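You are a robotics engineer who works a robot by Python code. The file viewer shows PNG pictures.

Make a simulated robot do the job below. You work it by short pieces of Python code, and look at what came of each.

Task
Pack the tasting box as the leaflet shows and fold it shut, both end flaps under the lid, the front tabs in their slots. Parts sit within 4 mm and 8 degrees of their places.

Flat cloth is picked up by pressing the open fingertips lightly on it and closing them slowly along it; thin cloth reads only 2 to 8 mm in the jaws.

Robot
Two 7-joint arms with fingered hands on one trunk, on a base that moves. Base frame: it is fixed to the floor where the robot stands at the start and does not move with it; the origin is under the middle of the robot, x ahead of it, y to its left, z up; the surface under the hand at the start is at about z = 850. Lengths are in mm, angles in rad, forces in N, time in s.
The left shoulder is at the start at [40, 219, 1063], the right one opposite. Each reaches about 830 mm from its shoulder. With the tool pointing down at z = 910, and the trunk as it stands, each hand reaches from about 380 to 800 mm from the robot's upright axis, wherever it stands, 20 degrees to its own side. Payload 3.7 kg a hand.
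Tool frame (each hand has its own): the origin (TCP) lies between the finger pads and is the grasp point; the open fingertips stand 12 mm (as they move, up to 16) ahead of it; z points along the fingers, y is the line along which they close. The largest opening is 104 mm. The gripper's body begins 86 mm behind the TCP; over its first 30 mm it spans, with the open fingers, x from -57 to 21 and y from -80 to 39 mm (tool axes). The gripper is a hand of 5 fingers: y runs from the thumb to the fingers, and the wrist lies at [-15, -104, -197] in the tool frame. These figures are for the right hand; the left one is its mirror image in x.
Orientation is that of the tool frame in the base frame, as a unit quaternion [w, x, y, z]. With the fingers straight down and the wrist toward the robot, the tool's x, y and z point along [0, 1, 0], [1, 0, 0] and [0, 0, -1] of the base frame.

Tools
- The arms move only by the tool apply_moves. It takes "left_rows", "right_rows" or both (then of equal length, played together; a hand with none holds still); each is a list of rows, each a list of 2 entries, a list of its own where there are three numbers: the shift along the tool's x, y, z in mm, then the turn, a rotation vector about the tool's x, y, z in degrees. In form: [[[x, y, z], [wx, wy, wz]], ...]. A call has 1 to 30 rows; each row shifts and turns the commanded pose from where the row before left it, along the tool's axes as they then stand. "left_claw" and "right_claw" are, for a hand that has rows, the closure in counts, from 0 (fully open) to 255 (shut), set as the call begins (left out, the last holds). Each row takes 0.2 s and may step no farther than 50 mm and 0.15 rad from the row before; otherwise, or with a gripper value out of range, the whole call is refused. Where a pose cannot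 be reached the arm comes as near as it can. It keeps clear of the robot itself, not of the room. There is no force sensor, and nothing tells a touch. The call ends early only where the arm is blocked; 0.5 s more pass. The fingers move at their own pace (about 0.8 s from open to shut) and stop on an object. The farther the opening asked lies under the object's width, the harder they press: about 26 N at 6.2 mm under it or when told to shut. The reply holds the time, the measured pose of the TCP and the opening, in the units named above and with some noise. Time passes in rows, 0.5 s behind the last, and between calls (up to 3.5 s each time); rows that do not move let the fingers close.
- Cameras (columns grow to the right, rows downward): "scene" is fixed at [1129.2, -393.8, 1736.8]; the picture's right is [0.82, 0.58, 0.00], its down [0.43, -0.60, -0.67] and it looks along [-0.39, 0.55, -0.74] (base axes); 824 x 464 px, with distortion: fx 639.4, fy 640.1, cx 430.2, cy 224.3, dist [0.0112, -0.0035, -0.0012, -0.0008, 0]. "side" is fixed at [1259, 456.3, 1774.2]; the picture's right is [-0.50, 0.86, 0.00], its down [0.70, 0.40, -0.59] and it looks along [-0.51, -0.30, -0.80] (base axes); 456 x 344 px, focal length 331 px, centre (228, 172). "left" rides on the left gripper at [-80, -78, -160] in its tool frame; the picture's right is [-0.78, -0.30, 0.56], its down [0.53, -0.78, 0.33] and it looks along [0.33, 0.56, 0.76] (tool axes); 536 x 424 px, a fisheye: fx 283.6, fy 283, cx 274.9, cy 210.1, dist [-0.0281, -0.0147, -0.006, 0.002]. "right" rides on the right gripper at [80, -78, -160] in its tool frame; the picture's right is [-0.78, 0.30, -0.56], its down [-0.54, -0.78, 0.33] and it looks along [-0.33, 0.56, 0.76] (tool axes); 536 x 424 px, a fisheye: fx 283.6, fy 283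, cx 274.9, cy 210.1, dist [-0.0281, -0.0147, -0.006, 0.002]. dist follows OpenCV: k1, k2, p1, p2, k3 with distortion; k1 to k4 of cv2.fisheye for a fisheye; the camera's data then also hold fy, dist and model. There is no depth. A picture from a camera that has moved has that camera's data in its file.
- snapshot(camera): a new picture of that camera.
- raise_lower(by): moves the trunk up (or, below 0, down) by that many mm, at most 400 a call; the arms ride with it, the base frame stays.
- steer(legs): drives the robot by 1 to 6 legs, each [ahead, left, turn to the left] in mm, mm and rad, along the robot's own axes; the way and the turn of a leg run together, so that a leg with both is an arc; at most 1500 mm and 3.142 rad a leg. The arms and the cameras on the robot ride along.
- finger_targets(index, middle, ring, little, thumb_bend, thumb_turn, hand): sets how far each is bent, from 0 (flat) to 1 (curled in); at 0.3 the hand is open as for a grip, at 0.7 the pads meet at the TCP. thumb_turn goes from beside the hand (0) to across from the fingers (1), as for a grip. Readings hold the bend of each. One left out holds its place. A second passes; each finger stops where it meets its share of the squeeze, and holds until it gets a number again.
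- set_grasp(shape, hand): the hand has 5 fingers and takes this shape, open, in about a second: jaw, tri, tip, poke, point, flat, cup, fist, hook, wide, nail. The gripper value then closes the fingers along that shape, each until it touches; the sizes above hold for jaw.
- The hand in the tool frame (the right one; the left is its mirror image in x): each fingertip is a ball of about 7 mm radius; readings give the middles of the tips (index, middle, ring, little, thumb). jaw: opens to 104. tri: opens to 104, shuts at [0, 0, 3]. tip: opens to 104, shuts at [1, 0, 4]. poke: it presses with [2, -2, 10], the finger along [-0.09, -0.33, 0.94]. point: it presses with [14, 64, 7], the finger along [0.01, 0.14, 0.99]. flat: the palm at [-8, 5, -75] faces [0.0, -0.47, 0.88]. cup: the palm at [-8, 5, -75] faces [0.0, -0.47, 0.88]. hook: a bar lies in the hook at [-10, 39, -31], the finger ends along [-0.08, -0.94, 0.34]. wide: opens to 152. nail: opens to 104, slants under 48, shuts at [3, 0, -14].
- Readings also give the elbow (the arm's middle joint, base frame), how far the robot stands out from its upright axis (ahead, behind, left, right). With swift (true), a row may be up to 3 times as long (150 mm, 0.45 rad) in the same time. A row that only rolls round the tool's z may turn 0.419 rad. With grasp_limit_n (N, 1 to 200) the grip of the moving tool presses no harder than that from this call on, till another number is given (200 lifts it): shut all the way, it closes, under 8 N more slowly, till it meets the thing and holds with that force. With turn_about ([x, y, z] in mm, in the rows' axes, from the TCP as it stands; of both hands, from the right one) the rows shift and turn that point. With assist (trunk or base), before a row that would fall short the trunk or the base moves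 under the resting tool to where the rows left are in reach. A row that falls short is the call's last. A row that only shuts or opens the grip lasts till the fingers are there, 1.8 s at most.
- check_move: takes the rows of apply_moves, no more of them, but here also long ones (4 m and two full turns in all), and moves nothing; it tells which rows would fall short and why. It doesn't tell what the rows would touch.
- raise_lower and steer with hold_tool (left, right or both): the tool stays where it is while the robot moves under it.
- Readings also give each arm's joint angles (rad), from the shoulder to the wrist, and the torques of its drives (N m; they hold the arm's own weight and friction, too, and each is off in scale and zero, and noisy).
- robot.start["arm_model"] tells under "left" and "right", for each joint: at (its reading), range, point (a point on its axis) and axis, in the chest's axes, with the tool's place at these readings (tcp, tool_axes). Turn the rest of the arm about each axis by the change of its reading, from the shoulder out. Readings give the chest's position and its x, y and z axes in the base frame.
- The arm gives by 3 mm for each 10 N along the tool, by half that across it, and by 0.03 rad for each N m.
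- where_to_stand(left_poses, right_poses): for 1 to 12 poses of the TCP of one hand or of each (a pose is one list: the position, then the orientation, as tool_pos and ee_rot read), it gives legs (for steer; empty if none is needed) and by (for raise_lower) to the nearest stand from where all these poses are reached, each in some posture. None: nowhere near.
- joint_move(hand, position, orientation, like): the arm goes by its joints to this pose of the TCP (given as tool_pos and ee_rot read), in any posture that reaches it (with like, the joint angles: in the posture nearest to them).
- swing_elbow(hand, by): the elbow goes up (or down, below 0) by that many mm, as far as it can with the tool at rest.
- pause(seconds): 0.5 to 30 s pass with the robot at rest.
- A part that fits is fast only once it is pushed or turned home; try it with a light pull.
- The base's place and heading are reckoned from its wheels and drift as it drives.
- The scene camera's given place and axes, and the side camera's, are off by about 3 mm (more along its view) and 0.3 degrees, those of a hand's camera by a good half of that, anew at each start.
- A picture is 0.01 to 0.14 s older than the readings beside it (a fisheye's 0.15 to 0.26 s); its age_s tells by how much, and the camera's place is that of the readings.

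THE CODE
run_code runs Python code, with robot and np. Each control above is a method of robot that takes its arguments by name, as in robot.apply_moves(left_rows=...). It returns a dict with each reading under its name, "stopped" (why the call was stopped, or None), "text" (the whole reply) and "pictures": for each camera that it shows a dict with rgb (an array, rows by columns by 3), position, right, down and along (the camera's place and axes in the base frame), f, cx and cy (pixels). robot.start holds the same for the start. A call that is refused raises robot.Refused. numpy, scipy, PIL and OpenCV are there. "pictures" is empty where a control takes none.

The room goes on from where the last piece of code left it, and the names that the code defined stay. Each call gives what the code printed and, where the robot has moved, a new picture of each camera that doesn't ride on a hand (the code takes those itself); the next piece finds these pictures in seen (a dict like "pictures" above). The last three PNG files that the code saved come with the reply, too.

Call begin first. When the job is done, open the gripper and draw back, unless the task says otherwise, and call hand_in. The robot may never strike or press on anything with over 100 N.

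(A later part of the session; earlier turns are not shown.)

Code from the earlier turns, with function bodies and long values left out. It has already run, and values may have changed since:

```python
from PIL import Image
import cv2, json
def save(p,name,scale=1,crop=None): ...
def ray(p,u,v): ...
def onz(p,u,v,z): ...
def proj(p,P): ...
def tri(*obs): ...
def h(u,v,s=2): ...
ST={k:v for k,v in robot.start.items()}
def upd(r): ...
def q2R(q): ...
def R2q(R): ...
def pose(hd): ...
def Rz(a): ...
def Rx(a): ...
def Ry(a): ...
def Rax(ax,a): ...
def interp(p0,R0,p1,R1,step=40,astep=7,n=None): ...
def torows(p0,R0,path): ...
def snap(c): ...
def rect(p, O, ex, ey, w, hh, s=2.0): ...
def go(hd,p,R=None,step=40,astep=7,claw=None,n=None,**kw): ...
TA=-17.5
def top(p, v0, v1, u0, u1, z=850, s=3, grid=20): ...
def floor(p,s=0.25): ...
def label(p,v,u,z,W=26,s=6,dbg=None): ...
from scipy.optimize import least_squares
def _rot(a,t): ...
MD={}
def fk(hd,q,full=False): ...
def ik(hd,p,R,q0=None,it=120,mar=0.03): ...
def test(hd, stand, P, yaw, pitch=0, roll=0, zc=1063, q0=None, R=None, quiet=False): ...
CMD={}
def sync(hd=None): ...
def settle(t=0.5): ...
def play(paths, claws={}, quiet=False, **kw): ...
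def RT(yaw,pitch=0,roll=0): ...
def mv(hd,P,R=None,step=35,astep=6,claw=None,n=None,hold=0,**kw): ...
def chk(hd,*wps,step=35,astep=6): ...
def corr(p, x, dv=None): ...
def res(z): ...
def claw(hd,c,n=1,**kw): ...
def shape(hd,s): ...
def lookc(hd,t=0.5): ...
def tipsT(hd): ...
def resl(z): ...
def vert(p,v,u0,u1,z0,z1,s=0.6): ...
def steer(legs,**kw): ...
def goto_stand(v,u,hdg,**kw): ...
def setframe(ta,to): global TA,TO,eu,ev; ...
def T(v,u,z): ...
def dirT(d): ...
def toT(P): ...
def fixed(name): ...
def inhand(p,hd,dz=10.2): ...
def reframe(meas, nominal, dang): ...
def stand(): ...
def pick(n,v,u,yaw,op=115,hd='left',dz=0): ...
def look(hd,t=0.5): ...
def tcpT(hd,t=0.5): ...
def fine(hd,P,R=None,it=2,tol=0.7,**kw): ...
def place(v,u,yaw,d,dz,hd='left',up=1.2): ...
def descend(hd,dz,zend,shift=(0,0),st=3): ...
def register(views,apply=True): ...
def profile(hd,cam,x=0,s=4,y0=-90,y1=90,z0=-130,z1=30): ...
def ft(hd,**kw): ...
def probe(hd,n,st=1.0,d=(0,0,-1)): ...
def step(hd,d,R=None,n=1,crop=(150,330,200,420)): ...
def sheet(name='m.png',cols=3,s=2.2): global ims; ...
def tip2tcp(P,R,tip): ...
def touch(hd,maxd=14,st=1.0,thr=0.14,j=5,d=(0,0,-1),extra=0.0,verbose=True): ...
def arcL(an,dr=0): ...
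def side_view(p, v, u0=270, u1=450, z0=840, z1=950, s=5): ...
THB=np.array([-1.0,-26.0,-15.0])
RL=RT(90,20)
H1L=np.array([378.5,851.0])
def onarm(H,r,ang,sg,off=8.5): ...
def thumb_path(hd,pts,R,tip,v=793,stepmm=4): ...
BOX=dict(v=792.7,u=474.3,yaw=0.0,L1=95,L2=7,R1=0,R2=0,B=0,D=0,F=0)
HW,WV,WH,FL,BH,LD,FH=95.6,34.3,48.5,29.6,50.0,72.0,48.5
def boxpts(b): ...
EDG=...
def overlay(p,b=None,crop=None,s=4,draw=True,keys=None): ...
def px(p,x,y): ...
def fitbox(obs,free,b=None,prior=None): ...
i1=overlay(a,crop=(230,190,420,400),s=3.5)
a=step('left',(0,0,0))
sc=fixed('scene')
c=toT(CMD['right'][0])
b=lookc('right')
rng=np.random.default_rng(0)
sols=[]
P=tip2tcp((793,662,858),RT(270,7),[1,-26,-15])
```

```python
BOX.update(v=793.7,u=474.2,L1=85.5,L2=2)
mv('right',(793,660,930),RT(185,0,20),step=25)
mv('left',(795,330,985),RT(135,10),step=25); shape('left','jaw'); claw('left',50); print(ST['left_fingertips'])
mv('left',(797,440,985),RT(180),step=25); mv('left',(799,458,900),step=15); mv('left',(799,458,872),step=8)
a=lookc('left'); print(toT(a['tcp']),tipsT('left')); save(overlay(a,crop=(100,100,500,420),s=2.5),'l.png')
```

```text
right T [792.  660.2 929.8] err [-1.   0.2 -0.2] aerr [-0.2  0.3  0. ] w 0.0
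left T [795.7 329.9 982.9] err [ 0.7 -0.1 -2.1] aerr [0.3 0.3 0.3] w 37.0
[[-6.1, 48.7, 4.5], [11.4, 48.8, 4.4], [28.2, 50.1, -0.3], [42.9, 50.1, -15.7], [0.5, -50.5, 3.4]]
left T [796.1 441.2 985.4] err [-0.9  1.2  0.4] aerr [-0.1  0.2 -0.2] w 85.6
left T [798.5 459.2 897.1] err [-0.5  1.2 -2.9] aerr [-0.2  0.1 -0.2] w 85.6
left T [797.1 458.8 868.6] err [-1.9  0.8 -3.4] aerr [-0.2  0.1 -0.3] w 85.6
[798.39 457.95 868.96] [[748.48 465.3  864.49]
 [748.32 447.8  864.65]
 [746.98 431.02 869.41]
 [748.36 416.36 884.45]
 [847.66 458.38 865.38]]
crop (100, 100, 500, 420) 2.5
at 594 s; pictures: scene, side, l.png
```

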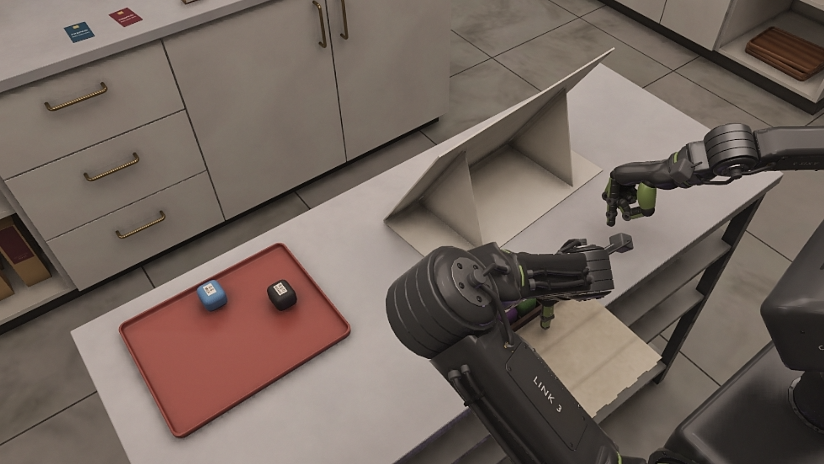

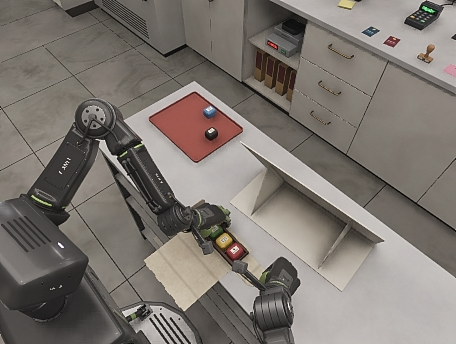

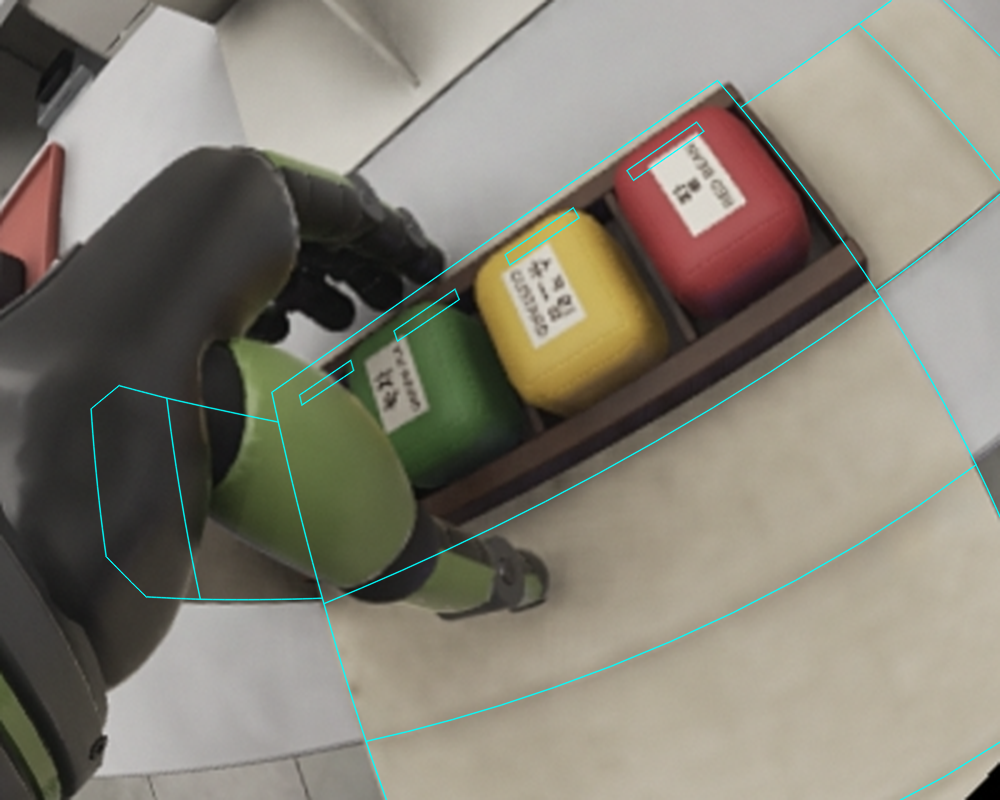

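```python
c=toT(CMD['left'][0]); mv('left',c+[2.5,0,-4],step=3); probe('left',5)
RP=RT(232,12,12); TP=np.array([2,0,3.3])
chk('right',(tip2tcp((793,640,900),RP,TP),RP),(tip2tcp((793,580,863),RP,TP),RP))
mv('right',tip2tcp((793,640,905),RP,TP),RP,step=20); mv('right',tip2tcp((793,600,870),RP,TP),RP,step=10); mv('right',tip2tcp((793,588,862.5),RP,TP),RP,step=4)
a=lookc('left'); print(tipsT('right')); save(a,'l.png',2)
```

```text
left T [799.8 457.  866.5] err [-1.7 -1.  -1.5] aerr [-0.1  0.2 -0.2] w 85.6
left cmd [801.5 458.  867. ] cam-cmd [-0.7 -0.1 -2.5] rd-cmd [-0.6  0.2 -0.6] tip [-6.1, 48.7, 4.5] tq [11.49  1.71 -2.43 -0.25]
left cmd [801.5 458.  866. ] cam-cmd [-0.9  0.7 -2.2] rd-cmd [-1.   0.9 -2. ] tip [-6.1, 48.7, 4.5] tq [11.5   2.36 -2.36 -0.27]
left cmd [801.5 458.  865. ] cam-cmd [-0.9  0.5 -2.5] rd-cmd [-1.5  0.5 -2.2] tip [-6.1, 48.7, 4.5] tq [10.85  2.66 -2.6  -0.23]
left cmd [801.5 458.  864. ] cam-cmd [-0.1 -1.4 -1.1] rd-cmd [ 0.1 -0.3 -1.3] tip [-6.1, 48.7, 4.5] tq [10.4   1.72 -2.   -0.29]
left cmd [801.5 458.  863. ] cam-cmd [-1.4  0.5  0.3] rd-cmd [-0.2  0.  -0.7] tip [-6.1, 48.7, 4.5] tq [ 9.62  1.47 -1.64 -0.06]
right hand would fall short: row 1, 2 (row 1: joint 7 at its end (1 is at the shoulder); short by 9.0 mm and 0.227 rad; another posture of the arm reaches the last pose; with assist the robot looks for a place from which the rows are in reach)
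!! ['right hand out of reach, approached as far as the arm can: row 8 (row 8: joint 7 at its end (1 is at the shoulder); short by 3.0 mm and 0.087 rad)']
right T [790.9 646.1 911.9] err [-0.3  4.   4.1] aerr [ -1.8  -3.2 -11.7] w 0.0
!! ['right hand out of reach, approached as far as the arm can: row 2 (row 2: joint 7 at its end (1 is at the shoulder); short by 7.0 mm and 0.035 rad)']
right T [791.6 637.  903.2] err [ 0.3 34.9 30.4] aerr [-1.3 -2.9 -8.8] w 0.0
!! ['right hand out of reach, approached as far as the arm can: row 5 (row 5: joint 7 at its end (1 is at the shoulder); short by 4.0 mm and 0.017 rad)']
right T [792.  627.1 896.7] err [ 0.7 37.  31.4] aerr [-1.1 -2.3 -8.4] w 0.0
[[791.8  624.42 894.94]
 [786.44 649.69 938.93]
 [777.95 665.23 942.  ]
 [770.05 677.18 944.03]
 [796.79 637.54 935.9 ]]
at 606 s; pictures: scene, side, l.png
```

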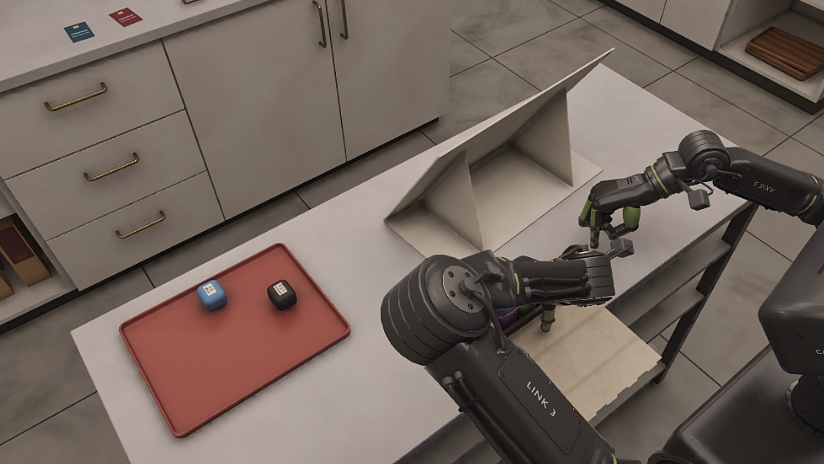

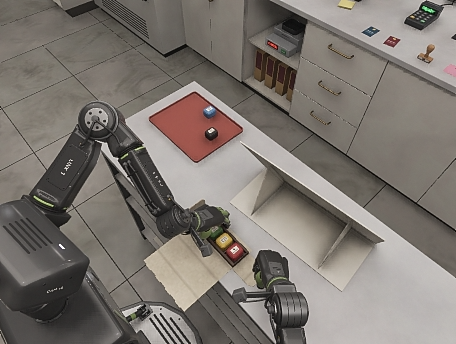

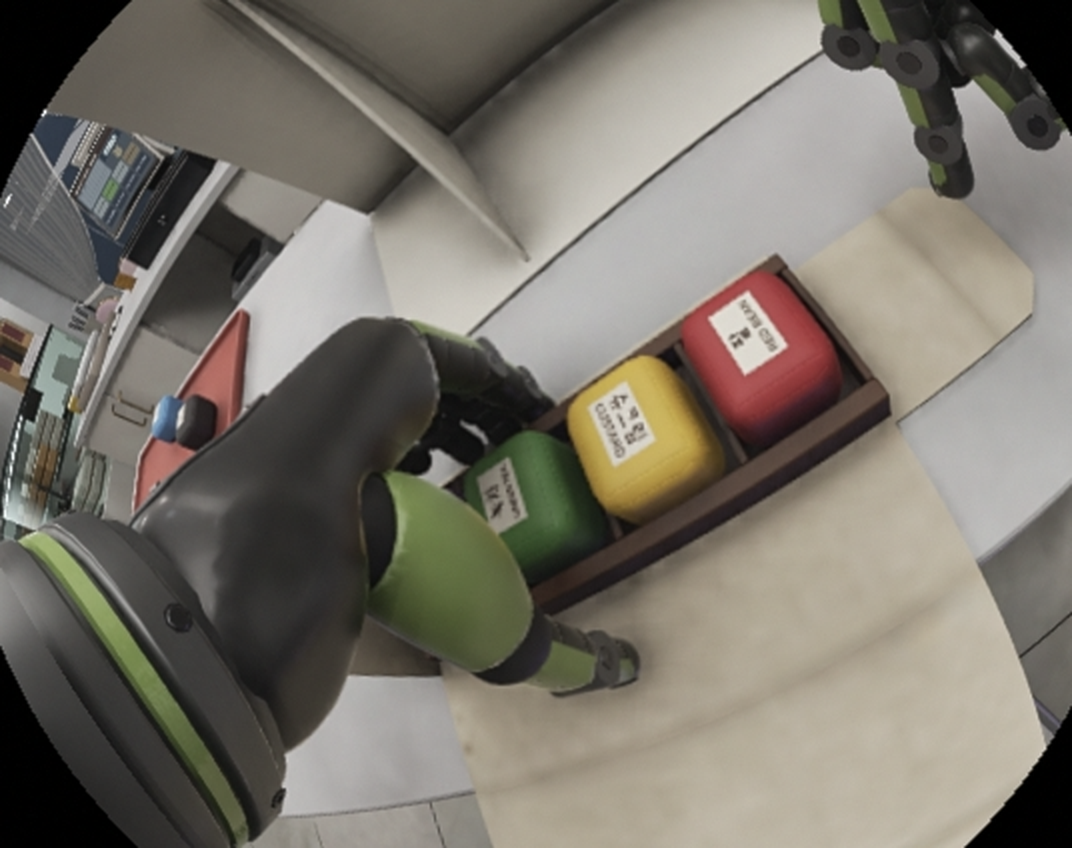

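```python
mv('right',(800,680,980),RT(200),step=25); mv('right',(840,800,1080),RT(180),step=30)
print(ST['right_joint angles'])
qa=np.array(ST['right_joint angles']); st=stand()
qb,e,an,mg=test('right',st,(850,800,1080),250,0,q0=[1.5,1.2,-1.4,1.6,2.1,-1.3,-1.0])
for t in np.linspace(0,1,9):
    p,R,pts,_=fk('right',qa+(qb-qa)*t,True); f=lambda x:(Rz(st[2])@x+[st[0],st[1],1063]).round(0)
    print(t,'tcp',f(p),'cam',f(p+R@[80,-78,-160]),'wrist',f(pts[5]))
```

```text
right T [799.8 678.7 978.6] err [-0.2 -1.3 -1.4] aerr [-0.2  0.1  0.2] w 0.0
right T [ 842.5  798.7 1078.8] err [ 2.5 -1.3 -1.2] aerr [-0.3 -0.   0.4] w 0.0
[1.527, 1.278, -0.644, 2.086, -1.607, 1.885, -2.428]
right (850, 800, 1080) 250 0 OK  0.0 0.0 [ 1.87  1.33 -1.21  1.68  2.19 -1.71 -0.61] margin 0.29 6
0.0 tcp [ 847.  796. 1085.] cam [ 926.  716. 1245.] wrist [ 952.  812. 1282.]
0.125 tcp [ 866.  670. 1135.] cam [ 935.  719. 1311.] wrist [ 940.  820. 1283.]
0.25 tcp [ 899.  609. 1259.] cam [ 915.  769. 1370.] wrist [ 928.  830. 1284.]
0.375 tcp [ 882.  649. 1395.] cam [ 865.  842. 1376.] wrist [ 917.  840. 1285.]
0.5 tcp [ 800.  753. 1455.] cam [ 816.  893. 1320.] wrist [ 906.  851. 1284.]
0.625 tcp [ 703.  846. 1395.] cam [ 807.  895. 1237.] wrist [ 896.  863. 1284.]
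0.75 tcp [ 665.  873. 1256.] cam [ 847.  864. 1185.] wrist [ 887.  876. 1282.]
0.875 tcp [ 723.  838. 1128.] cam [ 907.  838. 1192.] wrist [ 879.  889. 1280.]
1.0 tcp [ 850.  800. 1080.] cam [ 952.  846. 1240.] wrist [ 872.  903. 1277.]
at 609 s; pictures: scene, side
```

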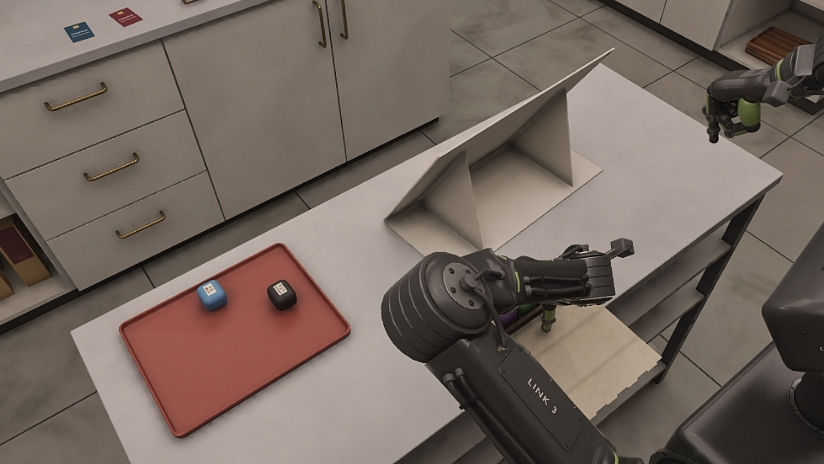

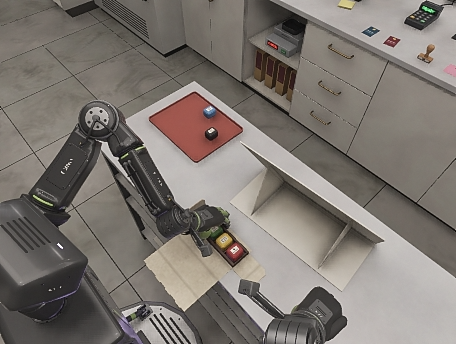

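```python
def jm(hd,q):
    p,R=fk(hd,q); C=np.array(ST['chest axes']).T; P=C@p+np.array(ST['chest position']); U,_,Vt=np.linalg.svd(C@R)
    r=upd(robot.joint_move(hand=hd,position=[float(x) for x in P],orientation=R2q(U@Vt),like=[float(x) for x in q])); settle(); sync(hd)
    print(hd,toT(pose(hd)[0]),ST[hd+'_joint angles'])
for t in(0.3,0.7,1.0):
    try: jm('right',qa+(qb-qa)*t)
    except robot.Refused as e: print('refused',t,e); break
print(toT(pose('left')[0]),toT(CMD['left'][0]))
```

```text
right [ 895.76  618.17 1311.6 ] [1.567, 1.281, -0.735, 1.967, -0.496, 0.82, -1.862]
right [ 666.71  876.52 1310.9 ] [1.719, 1.311, -0.97, 1.805, 1.061, -0.646, -1.18]
right [ 847.82  804.71 1074.5 ] [1.929, 1.333, -1.26, 1.681, 2.208, -1.709, -0.62]
[801.28 458.46 863.  ] [801.5 458.  863. ]
at 618 s; pictures: scene, side
```

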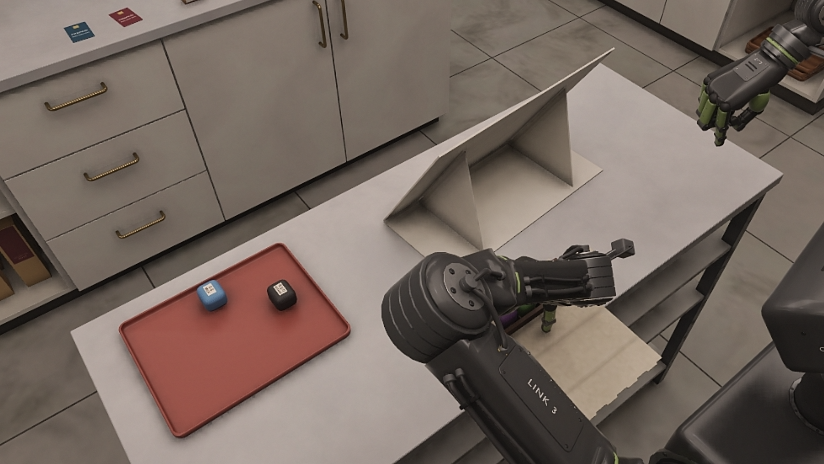

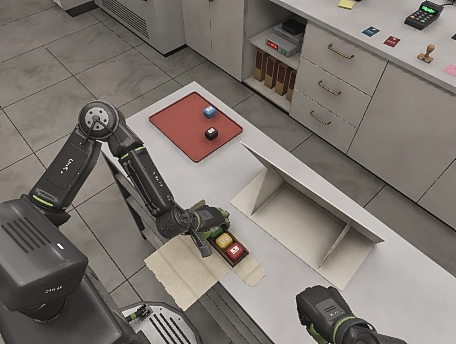

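```python
print(BOX)
print(stand())
```

```text
{'v': 793.7, 'u': 474.2, 'yaw': 0.0, 'L1': 85.5, 'L2': 2, 'R1': 0, 'R2': 0, 'B': 0, 'D': 0, 'F': 0}
(np.float64(1219.055224390591), np.float64(459.82640235380063), np.float64(180.16928304366624))
at 618 s; pictures: none, as the robot has not moved
```

```python
a=lookc('left'); b=lookc('right'); s=fixed('scene'); d=fixed('side')
save(np.hstack([a['rgb'],b['rgb']]),'a.png',1.5); save(s,'s.png',1.6); save(d,'d.png',2.5)
```

```text
at 619 s; pictures: scene, side, a.png, s.png, d.png
```

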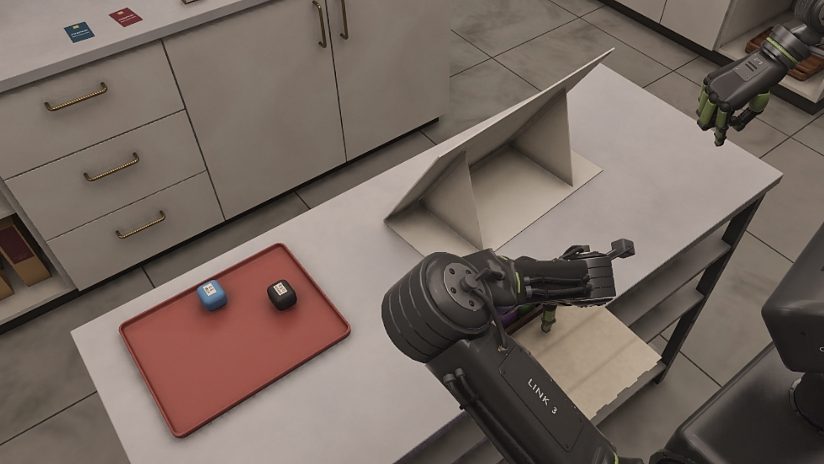

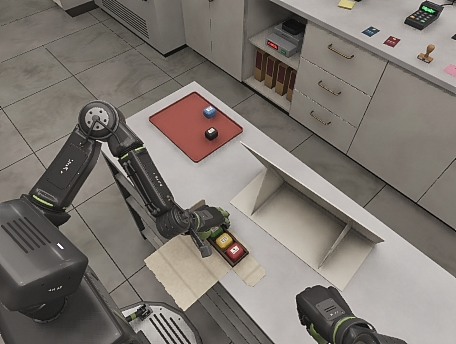

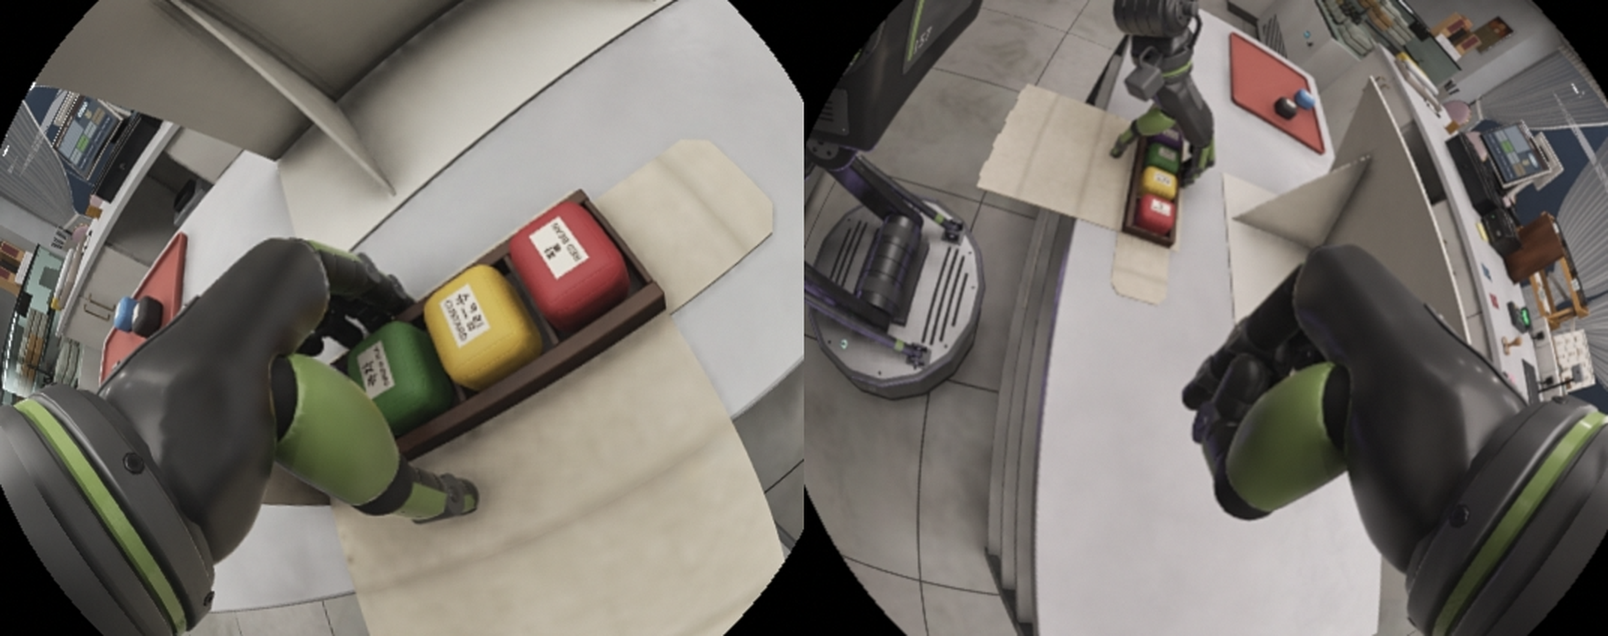

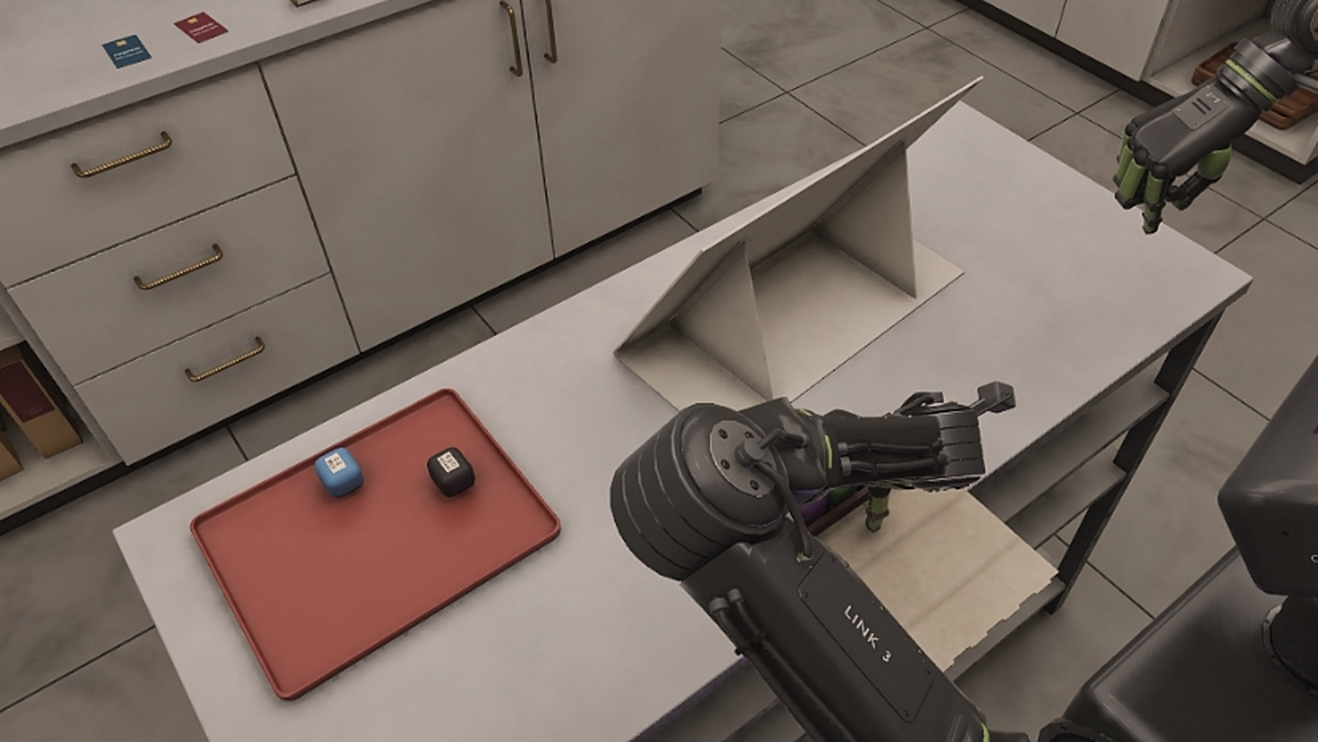

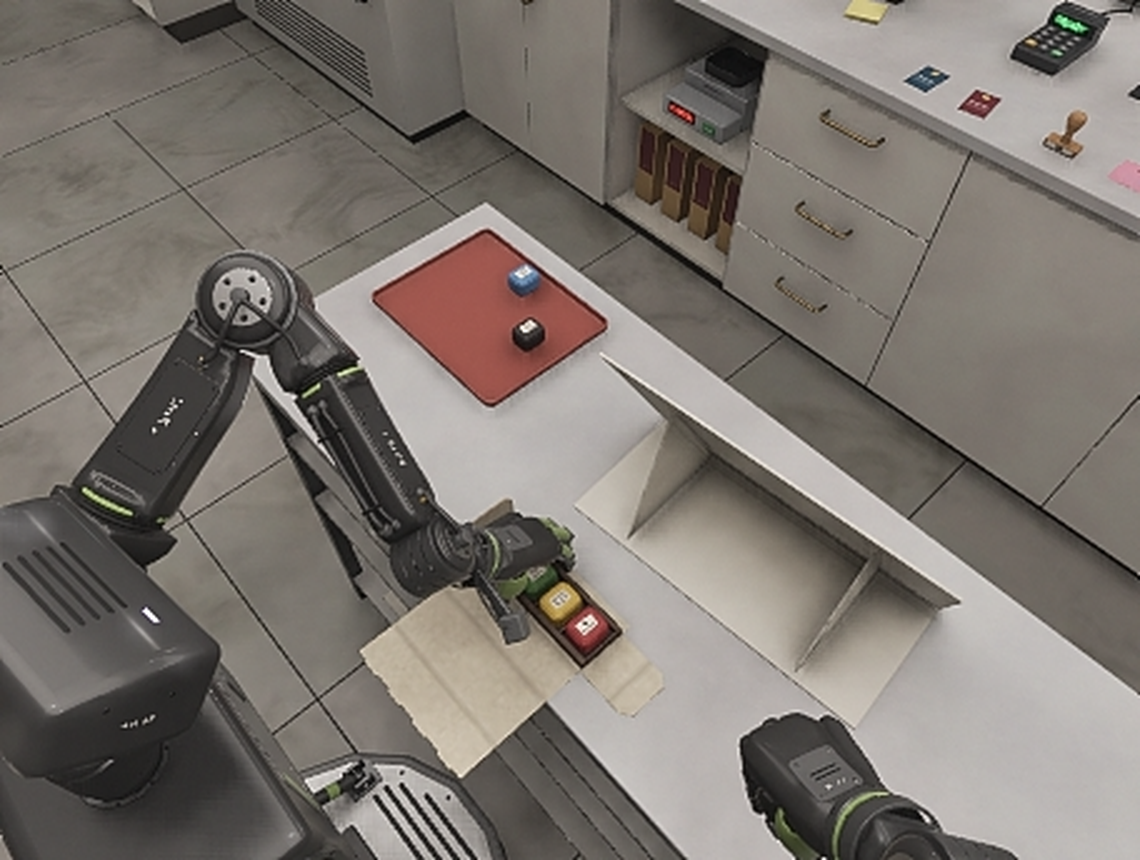

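```python
RP=RT(232,12,12); TP=[2,0,3.3]
print(np.array(ST['right_fingertips']))
for P in [(793,640,905),(793,600,870),(793,588,862.5),(793,572,862.5)]:
    c=tip2tcp(P,RP,TP); test('right',stand(),tuple(c.round()),0,R=Rz(-TA)@RP,q0=np.array(ST['right_joint angles']))
    print('cam',(c+dirT(RP@np.array([80,-78,-160.]))).round(),'wrist',(c+dirT(RP@np.array([-15,-104,-197.]))).round())
chk('right',((800,700,960),RP),(tip2tcp((793,640,905),RP,TP),RP),(tip2tcp((793,588,862.5),RP,TP),RP))
```

```text
[[  1.3   1.7   2.5]
 [ -9.   -3.4 -47.2]
 [-24.7  -7.2 -55.1]
 [-37.8  -9.2 -60.9]
 [  5.7  -3.2 -40.3]]
right (np.float64(791.0), np.float64(642.0), np.float64(908.0)) 0 0 OK  0.0 0.0 [ 1.46  1.25 -1.41  2.    1.95 -0.83 -0.24] margin 0.51 4
cam [ 896.  703. 1061.] wrist [ 834.  788. 1072.]
right (np.float64(791.0), np.float64(602.0), np.float64(873.0)) 0 0 OK  0.0 0.0 [ 1.41  1.16 -1.48  2.04  1.78 -0.71 -0.11] margin 0.47 4
cam [ 896.  663. 1026.] wrist [ 834.  748. 1037.]
right (np.float64(791.0), np.float64(590.0), np.float64(865.0)) 0 0 OK  0.0 0.0 [ 1.41  1.13 -1.49  2.05  1.72 -0.69 -0.06] margin 0.47 4
cam [ 896.  651. 1018.] wrist [ 834.  736. 1029.]
right (np.float64(791.0), np.float64(574.0), np.float64(865.0)) 0 0 OK  0.0 0.0 [ 1.42  1.09 -1.51  2.06  1.67 -0.68  0.02] margin 0.46 4
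cam [ 896.  635. 1018.] wrist [ 834.  720. 1029.]
every row is in reach
at 619 s; pictures: scene, side
```

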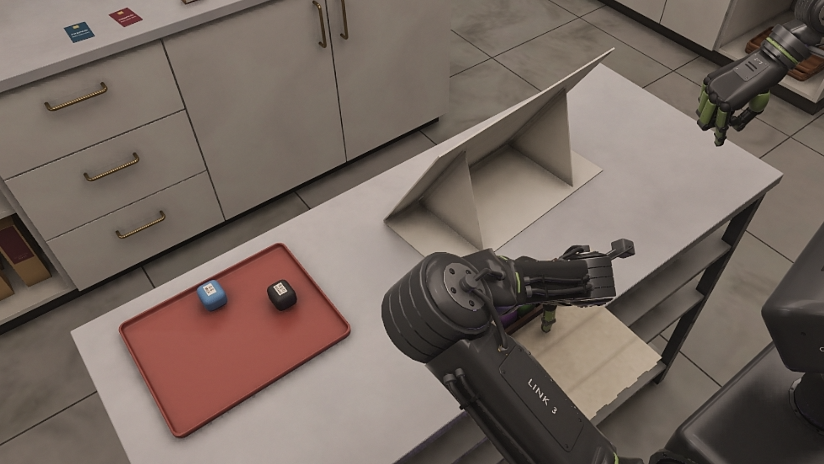

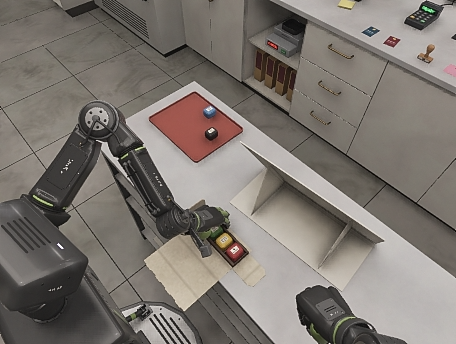

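```python
mv('right',(810,700,965),RP)
mv('right',tip2tcp((793,640,905),RP,TP),RP)
mv('right',tip2tcp((793,600,872),RP,TP),RP,step=15)
mv('right',tip2tcp((793,588,863),RP,TP),RP,step=6)
b=lookc('right'); a=lookc('left')
print(toT(b['tcp']),tipsT('right')[0])
save(np.hstack([a['rgb'],b['rgb']]),'a.png',1.5)
save(np.hstack([top(a,740,850,500,660,867,5),top(b,740,850,500,660,867,5)]),'b.png')
```

```text
right T [810.9 697.6 967.2] err [ 0.9 -2.4  2.2] aerr [-0.1 -0.4  0.2] w 0.0
right T [791.5 641.8 912.2] err [ 0.3 -0.3  4.4] aerr [-0.  -0.2  0.3] w 0.0
right T [792.4 599.7 875.6] err [ 1.1 -2.4  0.8] aerr [-0.  -0.2  0.3] w 0.0
right T [791.8 589.7 866.8] err [ 0.5 -0.4  1. ] aerr [-0.  -0.2  0.3] w 0.0
[792.64 587.62 868.17] [791.63 586.5  865.22]
at 625 s; pictures: scene, side, a.png, b.png
```

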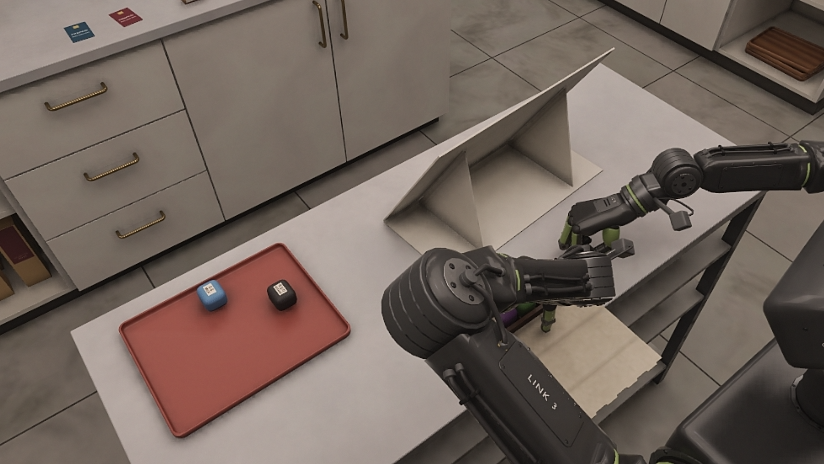

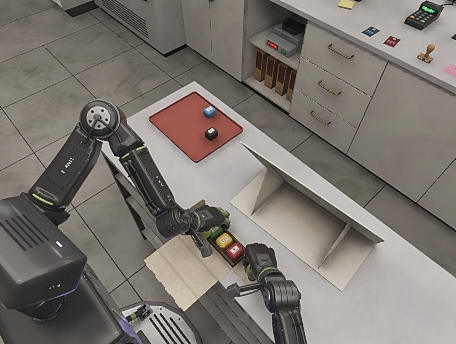

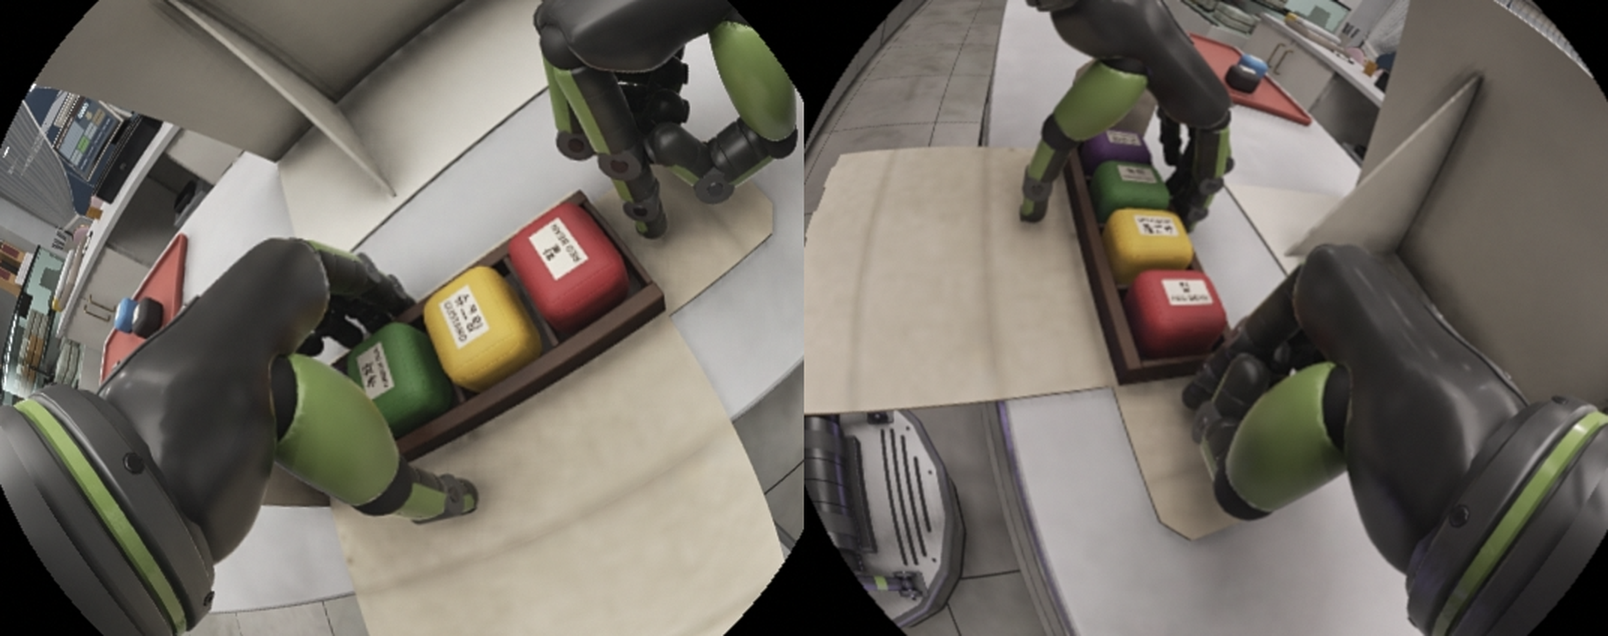

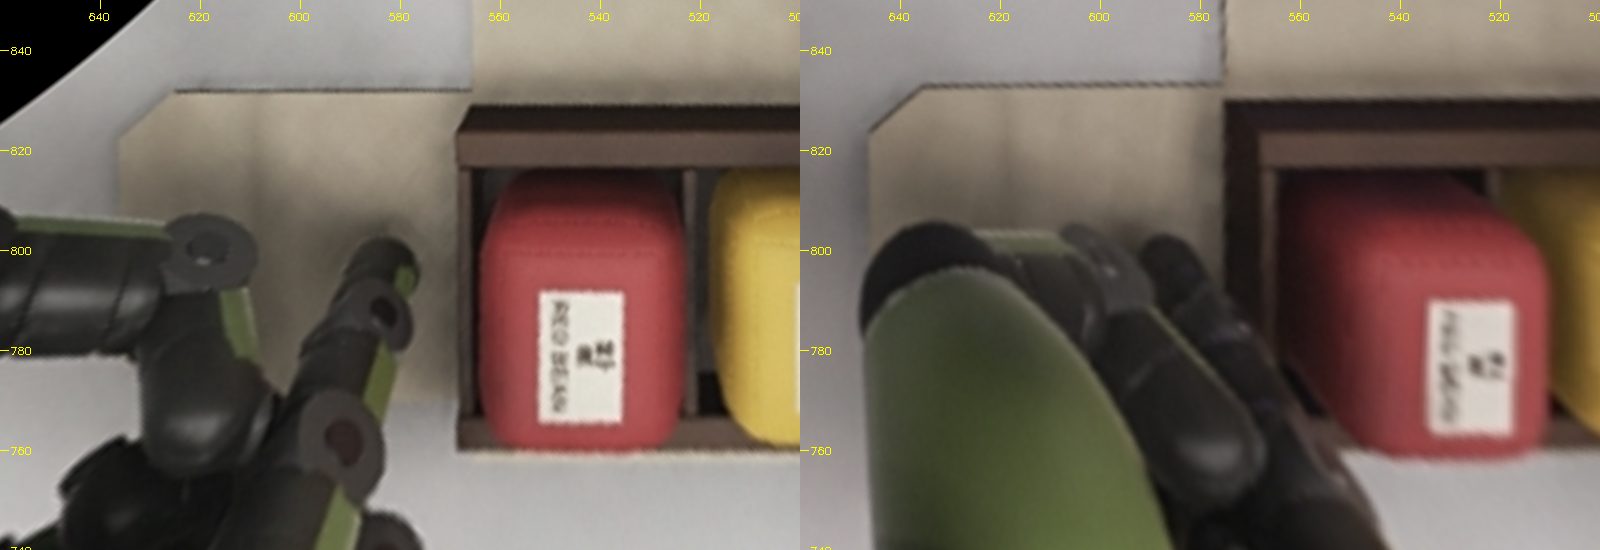

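```python
def edge_u(p,u0,u1,v0,v1,z):
    im=top(p,v0,v1,u0,u1,z,8,0).astype(float).mean(2).mean(0); g=np.abs(np.gradient(cv2.GaussianBlur(im[None],(0,0),3)[0])); i=g.argmax(); return round(u1-(i+.5)/8,1)
a=lookc('left'); print('start',edge_u(a,560,574,812,821,867), label(a,793,545,889)[0])
ims=[]
for d in [(0,0,-2),(0,-4,0),(0,-3,0),(0,-2,0),(0,-1.5,0)]:
    c=toT(CMD['right'][0])+d; mv('right',c,n=1,quiet=True); a=lookc('left')
    print(c.round(1),tipsT('right')[0].round(1),edge_u(a,560,574,812,821,867),label(a,793,545,889)[0])
    ims.append(top(a,750,840,520,620,867,4))
sheet(s=1)
```

```text
start 568.8 [792.92 543.   889.  ]
[791.3 590.1 863.8] [791.2 585.8 862.6] 569.8 [792.92 543.67 889.  ]
[791.3 586.1 863.8] [791.5 583.5 863. ] 569.9 [794.25 543.75 889.  ]
[791.3 583.1 863.8] [791.6 578.8 860.8] 570.1 [793.92 543.75 889.  ]
[791.3 581.1 863.8] [792.1 577.9 862.3] 569.9 [793.92 543.67 889.  ]
[791.3 579.6 863.8] [793.5 577.2 862.1] 568.6 [794.25 542.17 889.  ]
at 631 s; pictures: scene, side, m.png
```

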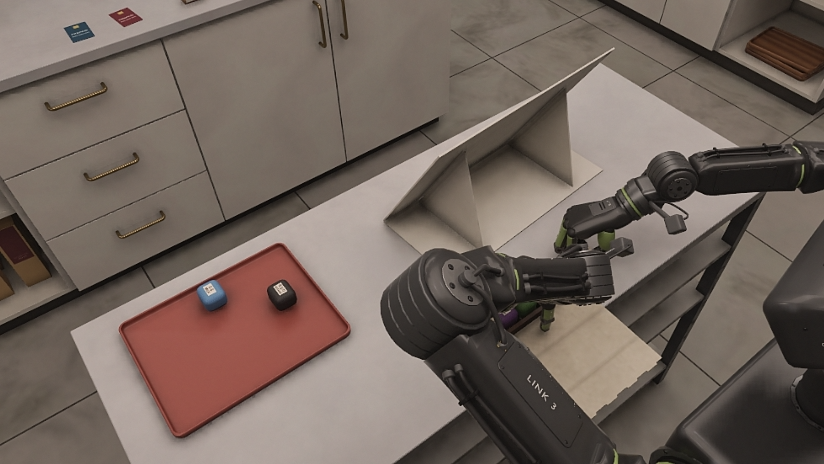

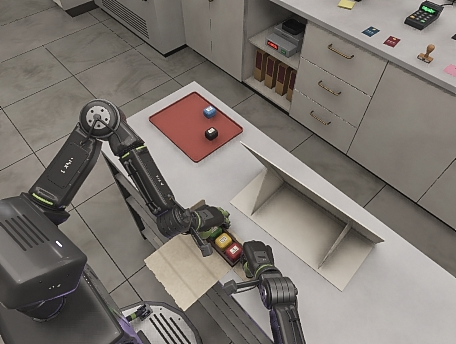

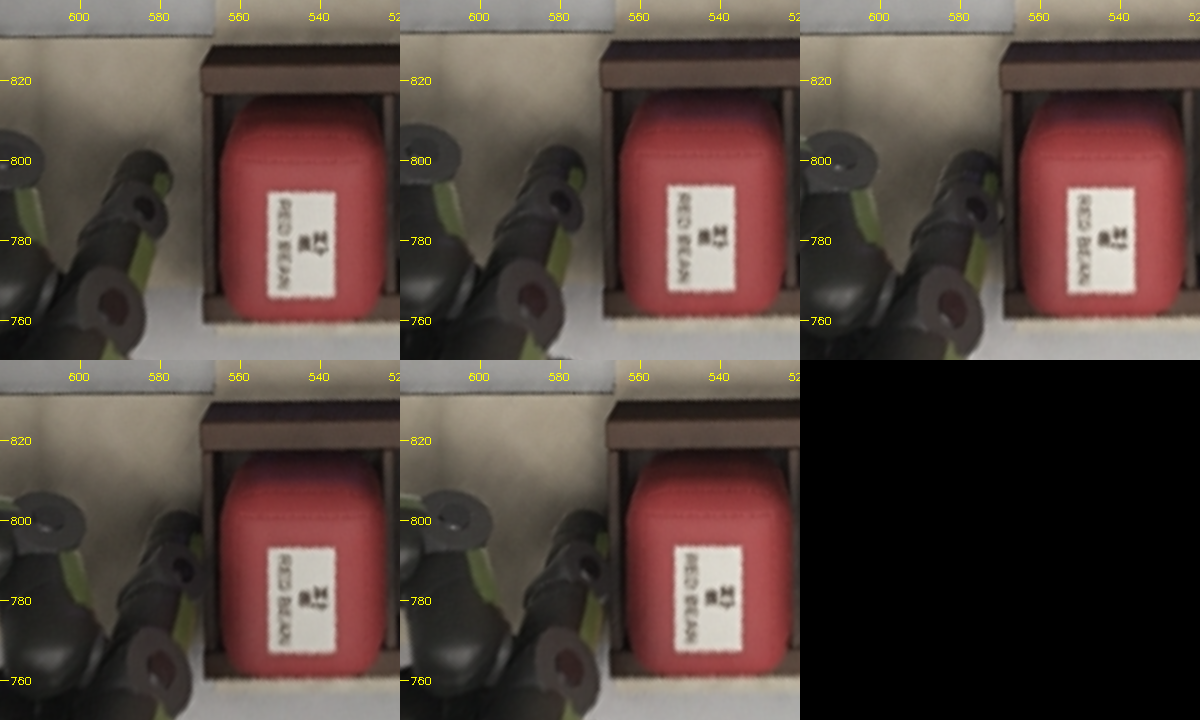

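```python
ims=[]
for d in [(0,-1.5,0),(0,-1.5,0),(0,6,0)]:
    c=toT(CMD['right'][0])+d; mv('right',c,n=1,quiet=True); a=lookc('left')
    print(c.round(1),tipsT('right')[0].round(1),edge_u(a,560,574,812,821,867),edge_u(a,562,580,835,850,851.5),label(a,793,543,889)[0])
    ims.append(top(a,750,840,520,620,867,4))
sheet(s=1)
b=lookc('right'); save(np.hstack([top(b,740,850,500,660,867,5),top(b,740,850,500,660,851.5,5)]),'b.png')
```

```text
[791.3 578.1 863.8] [793.8 573.7 863.4] 564.7 568.9 [794.42 541.67 889.  ]
[791.3 576.6 863.8] [793.8 573.8 861.6] 563.8 568.9 [794.58 540.67 889.  ]
[791.3 582.6 863.8] [791.3 579.8 862.4] 565.3 568.9 [793.84 538.99 889.  ]
at 635 s; pictures: scene, side, m.png, b.png
```

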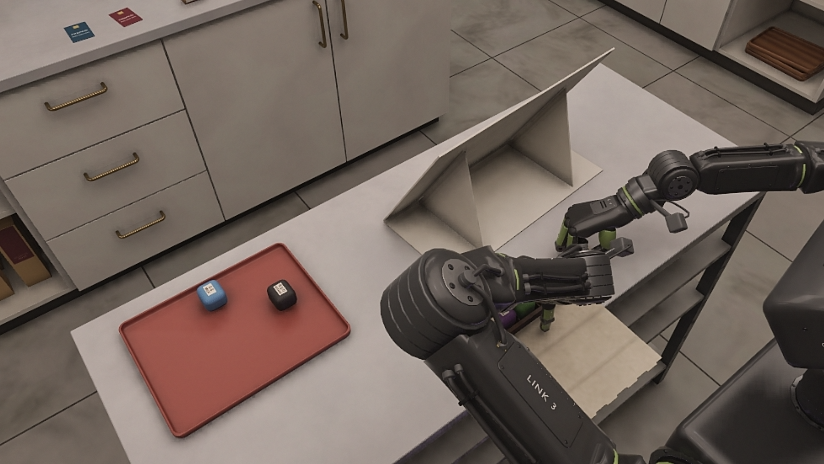

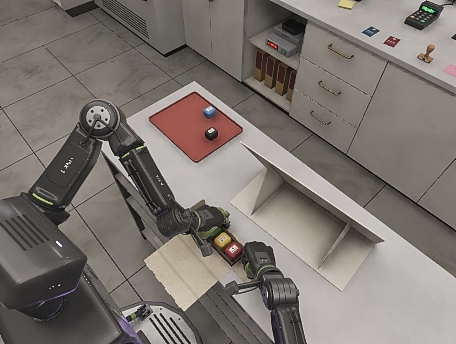

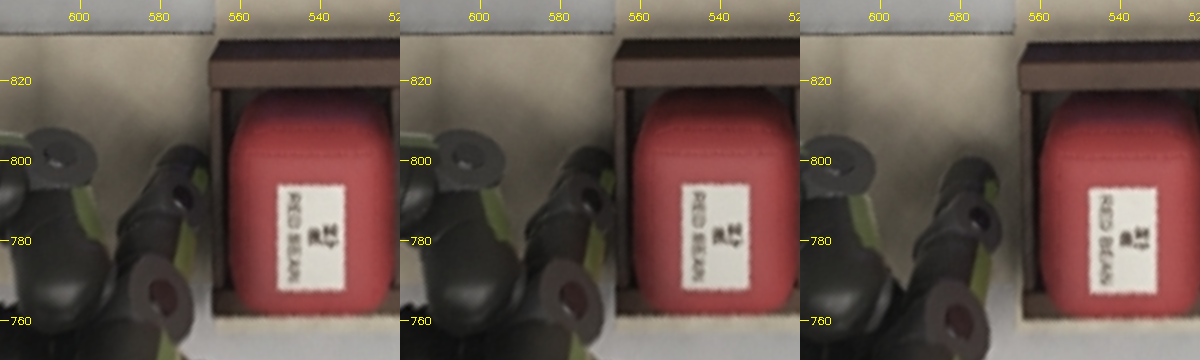

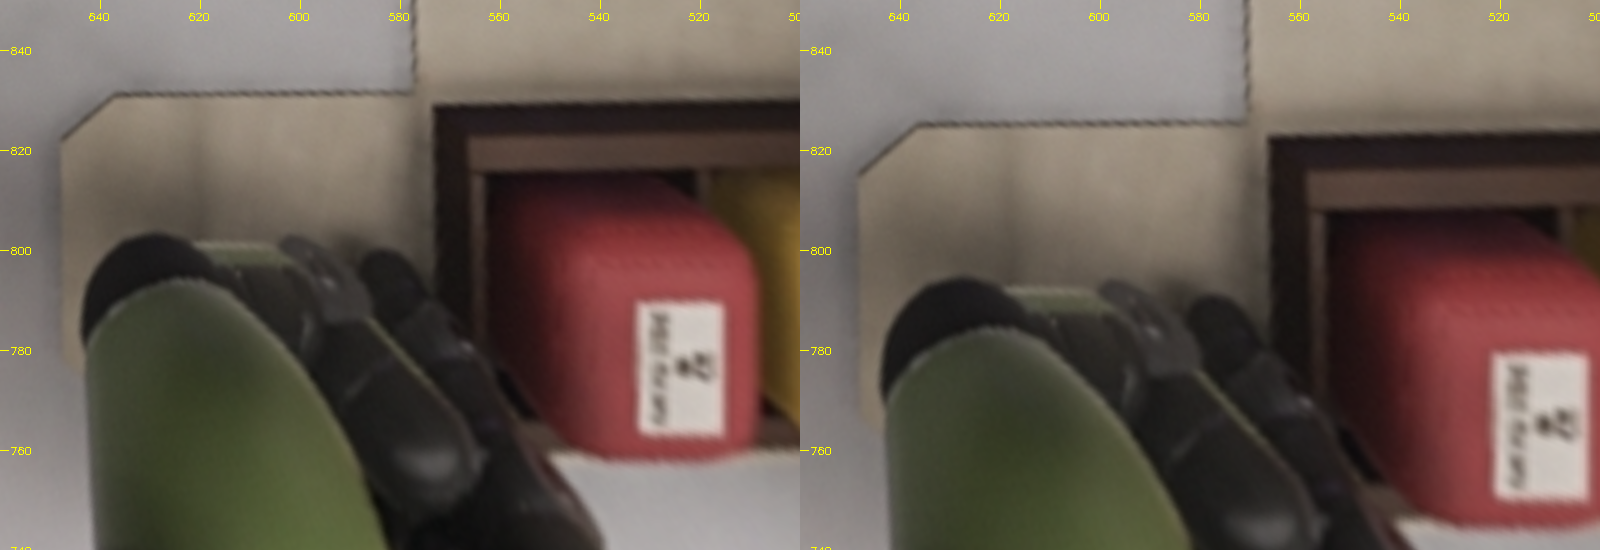

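```python
mv('right',tip2tcp((793,600,880),RP,TP),RP,step=12)
mv('right',tip2tcp((793,640,925),RP,TP),RP,step=25)
shape('right','nail'); claw('right',165,n=5)
print(np.array(ST['right_fingertips']))
RR=RT(270,7); TT=np.array([1,-26,-15.])
for P in [(793,668,900),(793,668,857),(793,652,857),(793,630,915),(793,570,925)]:
    c=tip2tcp(P,RR,TT); test('right',stand(),tuple(c.round()),0,R=Rz(-TA)@RR,q0=np.array(ST['right_joint angles']))
    print('cam',(c+dirT(RR@np.array([80,-78,-160.]))).round(),'wrist',(c+dirT(RR@np.array([-15,-104,-197.]))).round())
chk('right',(tip2tcp((793,668,920),RR,TT),RR),(tip2tcp((793,668,857),RR,TT),RR))
```

```text
right T [791.4 600.2 884.3] err [ 0.2 -1.8  1.5] aerr [ 0.1 -0.2  0.2] w 0.0
right T [792.8 641.5 930.7] err [ 1.5 -0.6  2.9] aerr [ 0.  -0.1  0.2] w 0.0
[[  2.2  26.1 -14.4]
 [ -9.   -3.4 -47.2]
 [-24.7  -7.2 -55.1]
 [-36.4  -7.6 -62. ]
 [  1.  -25.5 -15.3]]
right (np.float64(792.0), np.float64(640.0), np.float64(888.0)) 0 0 OK  0.0 0.0 [ 1.37  1.05 -1.28  1.79  2.09 -1.2  -0.92] margin 0.72 4
cam [ 872.  737. 1038.] wrist [ 777.  768. 1071.]
right (np.float64(792.0), np.float64(640.0), np.float64(845.0)) 0 0 OK  0.0 0.0 [ 1.28  1.05 -1.31  1.78  2.06 -1.13 -0.99] margin 0.73 4
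cam [872. 737. 995.] wrist [ 777.  768. 1028.]
right (np.float64(792.0), np.float64(624.0), np.float64(845.0)) 0 0 OK  0.0 0.0 [ 1.29  1.02 -1.32  1.8   2.03 -1.11 -0.94] margin 0.72 4
cam [872. 721. 995.] wrist [ 777.  752. 1028.]
right (np.float64(792.0), np.float64(602.0), np.float64(903.0)) 0 0 OK  0.0 0.0 [ 1.41  0.97 -1.29  1.82  2.05 -1.18 -0.8 ] margin 0.7 4
cam [ 872.  699. 1053.] wrist [ 777.  730. 1086.]
right (np.float64(792.0), np.float64(542.0), np.float64(913.0)) 0 0 OK  0.0 0.0 [ 1.45  0.83 -1.31  1.83  1.97 -1.12 -0.64] margin 0.69 4
cam [ 872.  639. 1063.] wrist [ 777.  670. 1096.]
every row is in reach
at 640 s; pictures: scene, side
```

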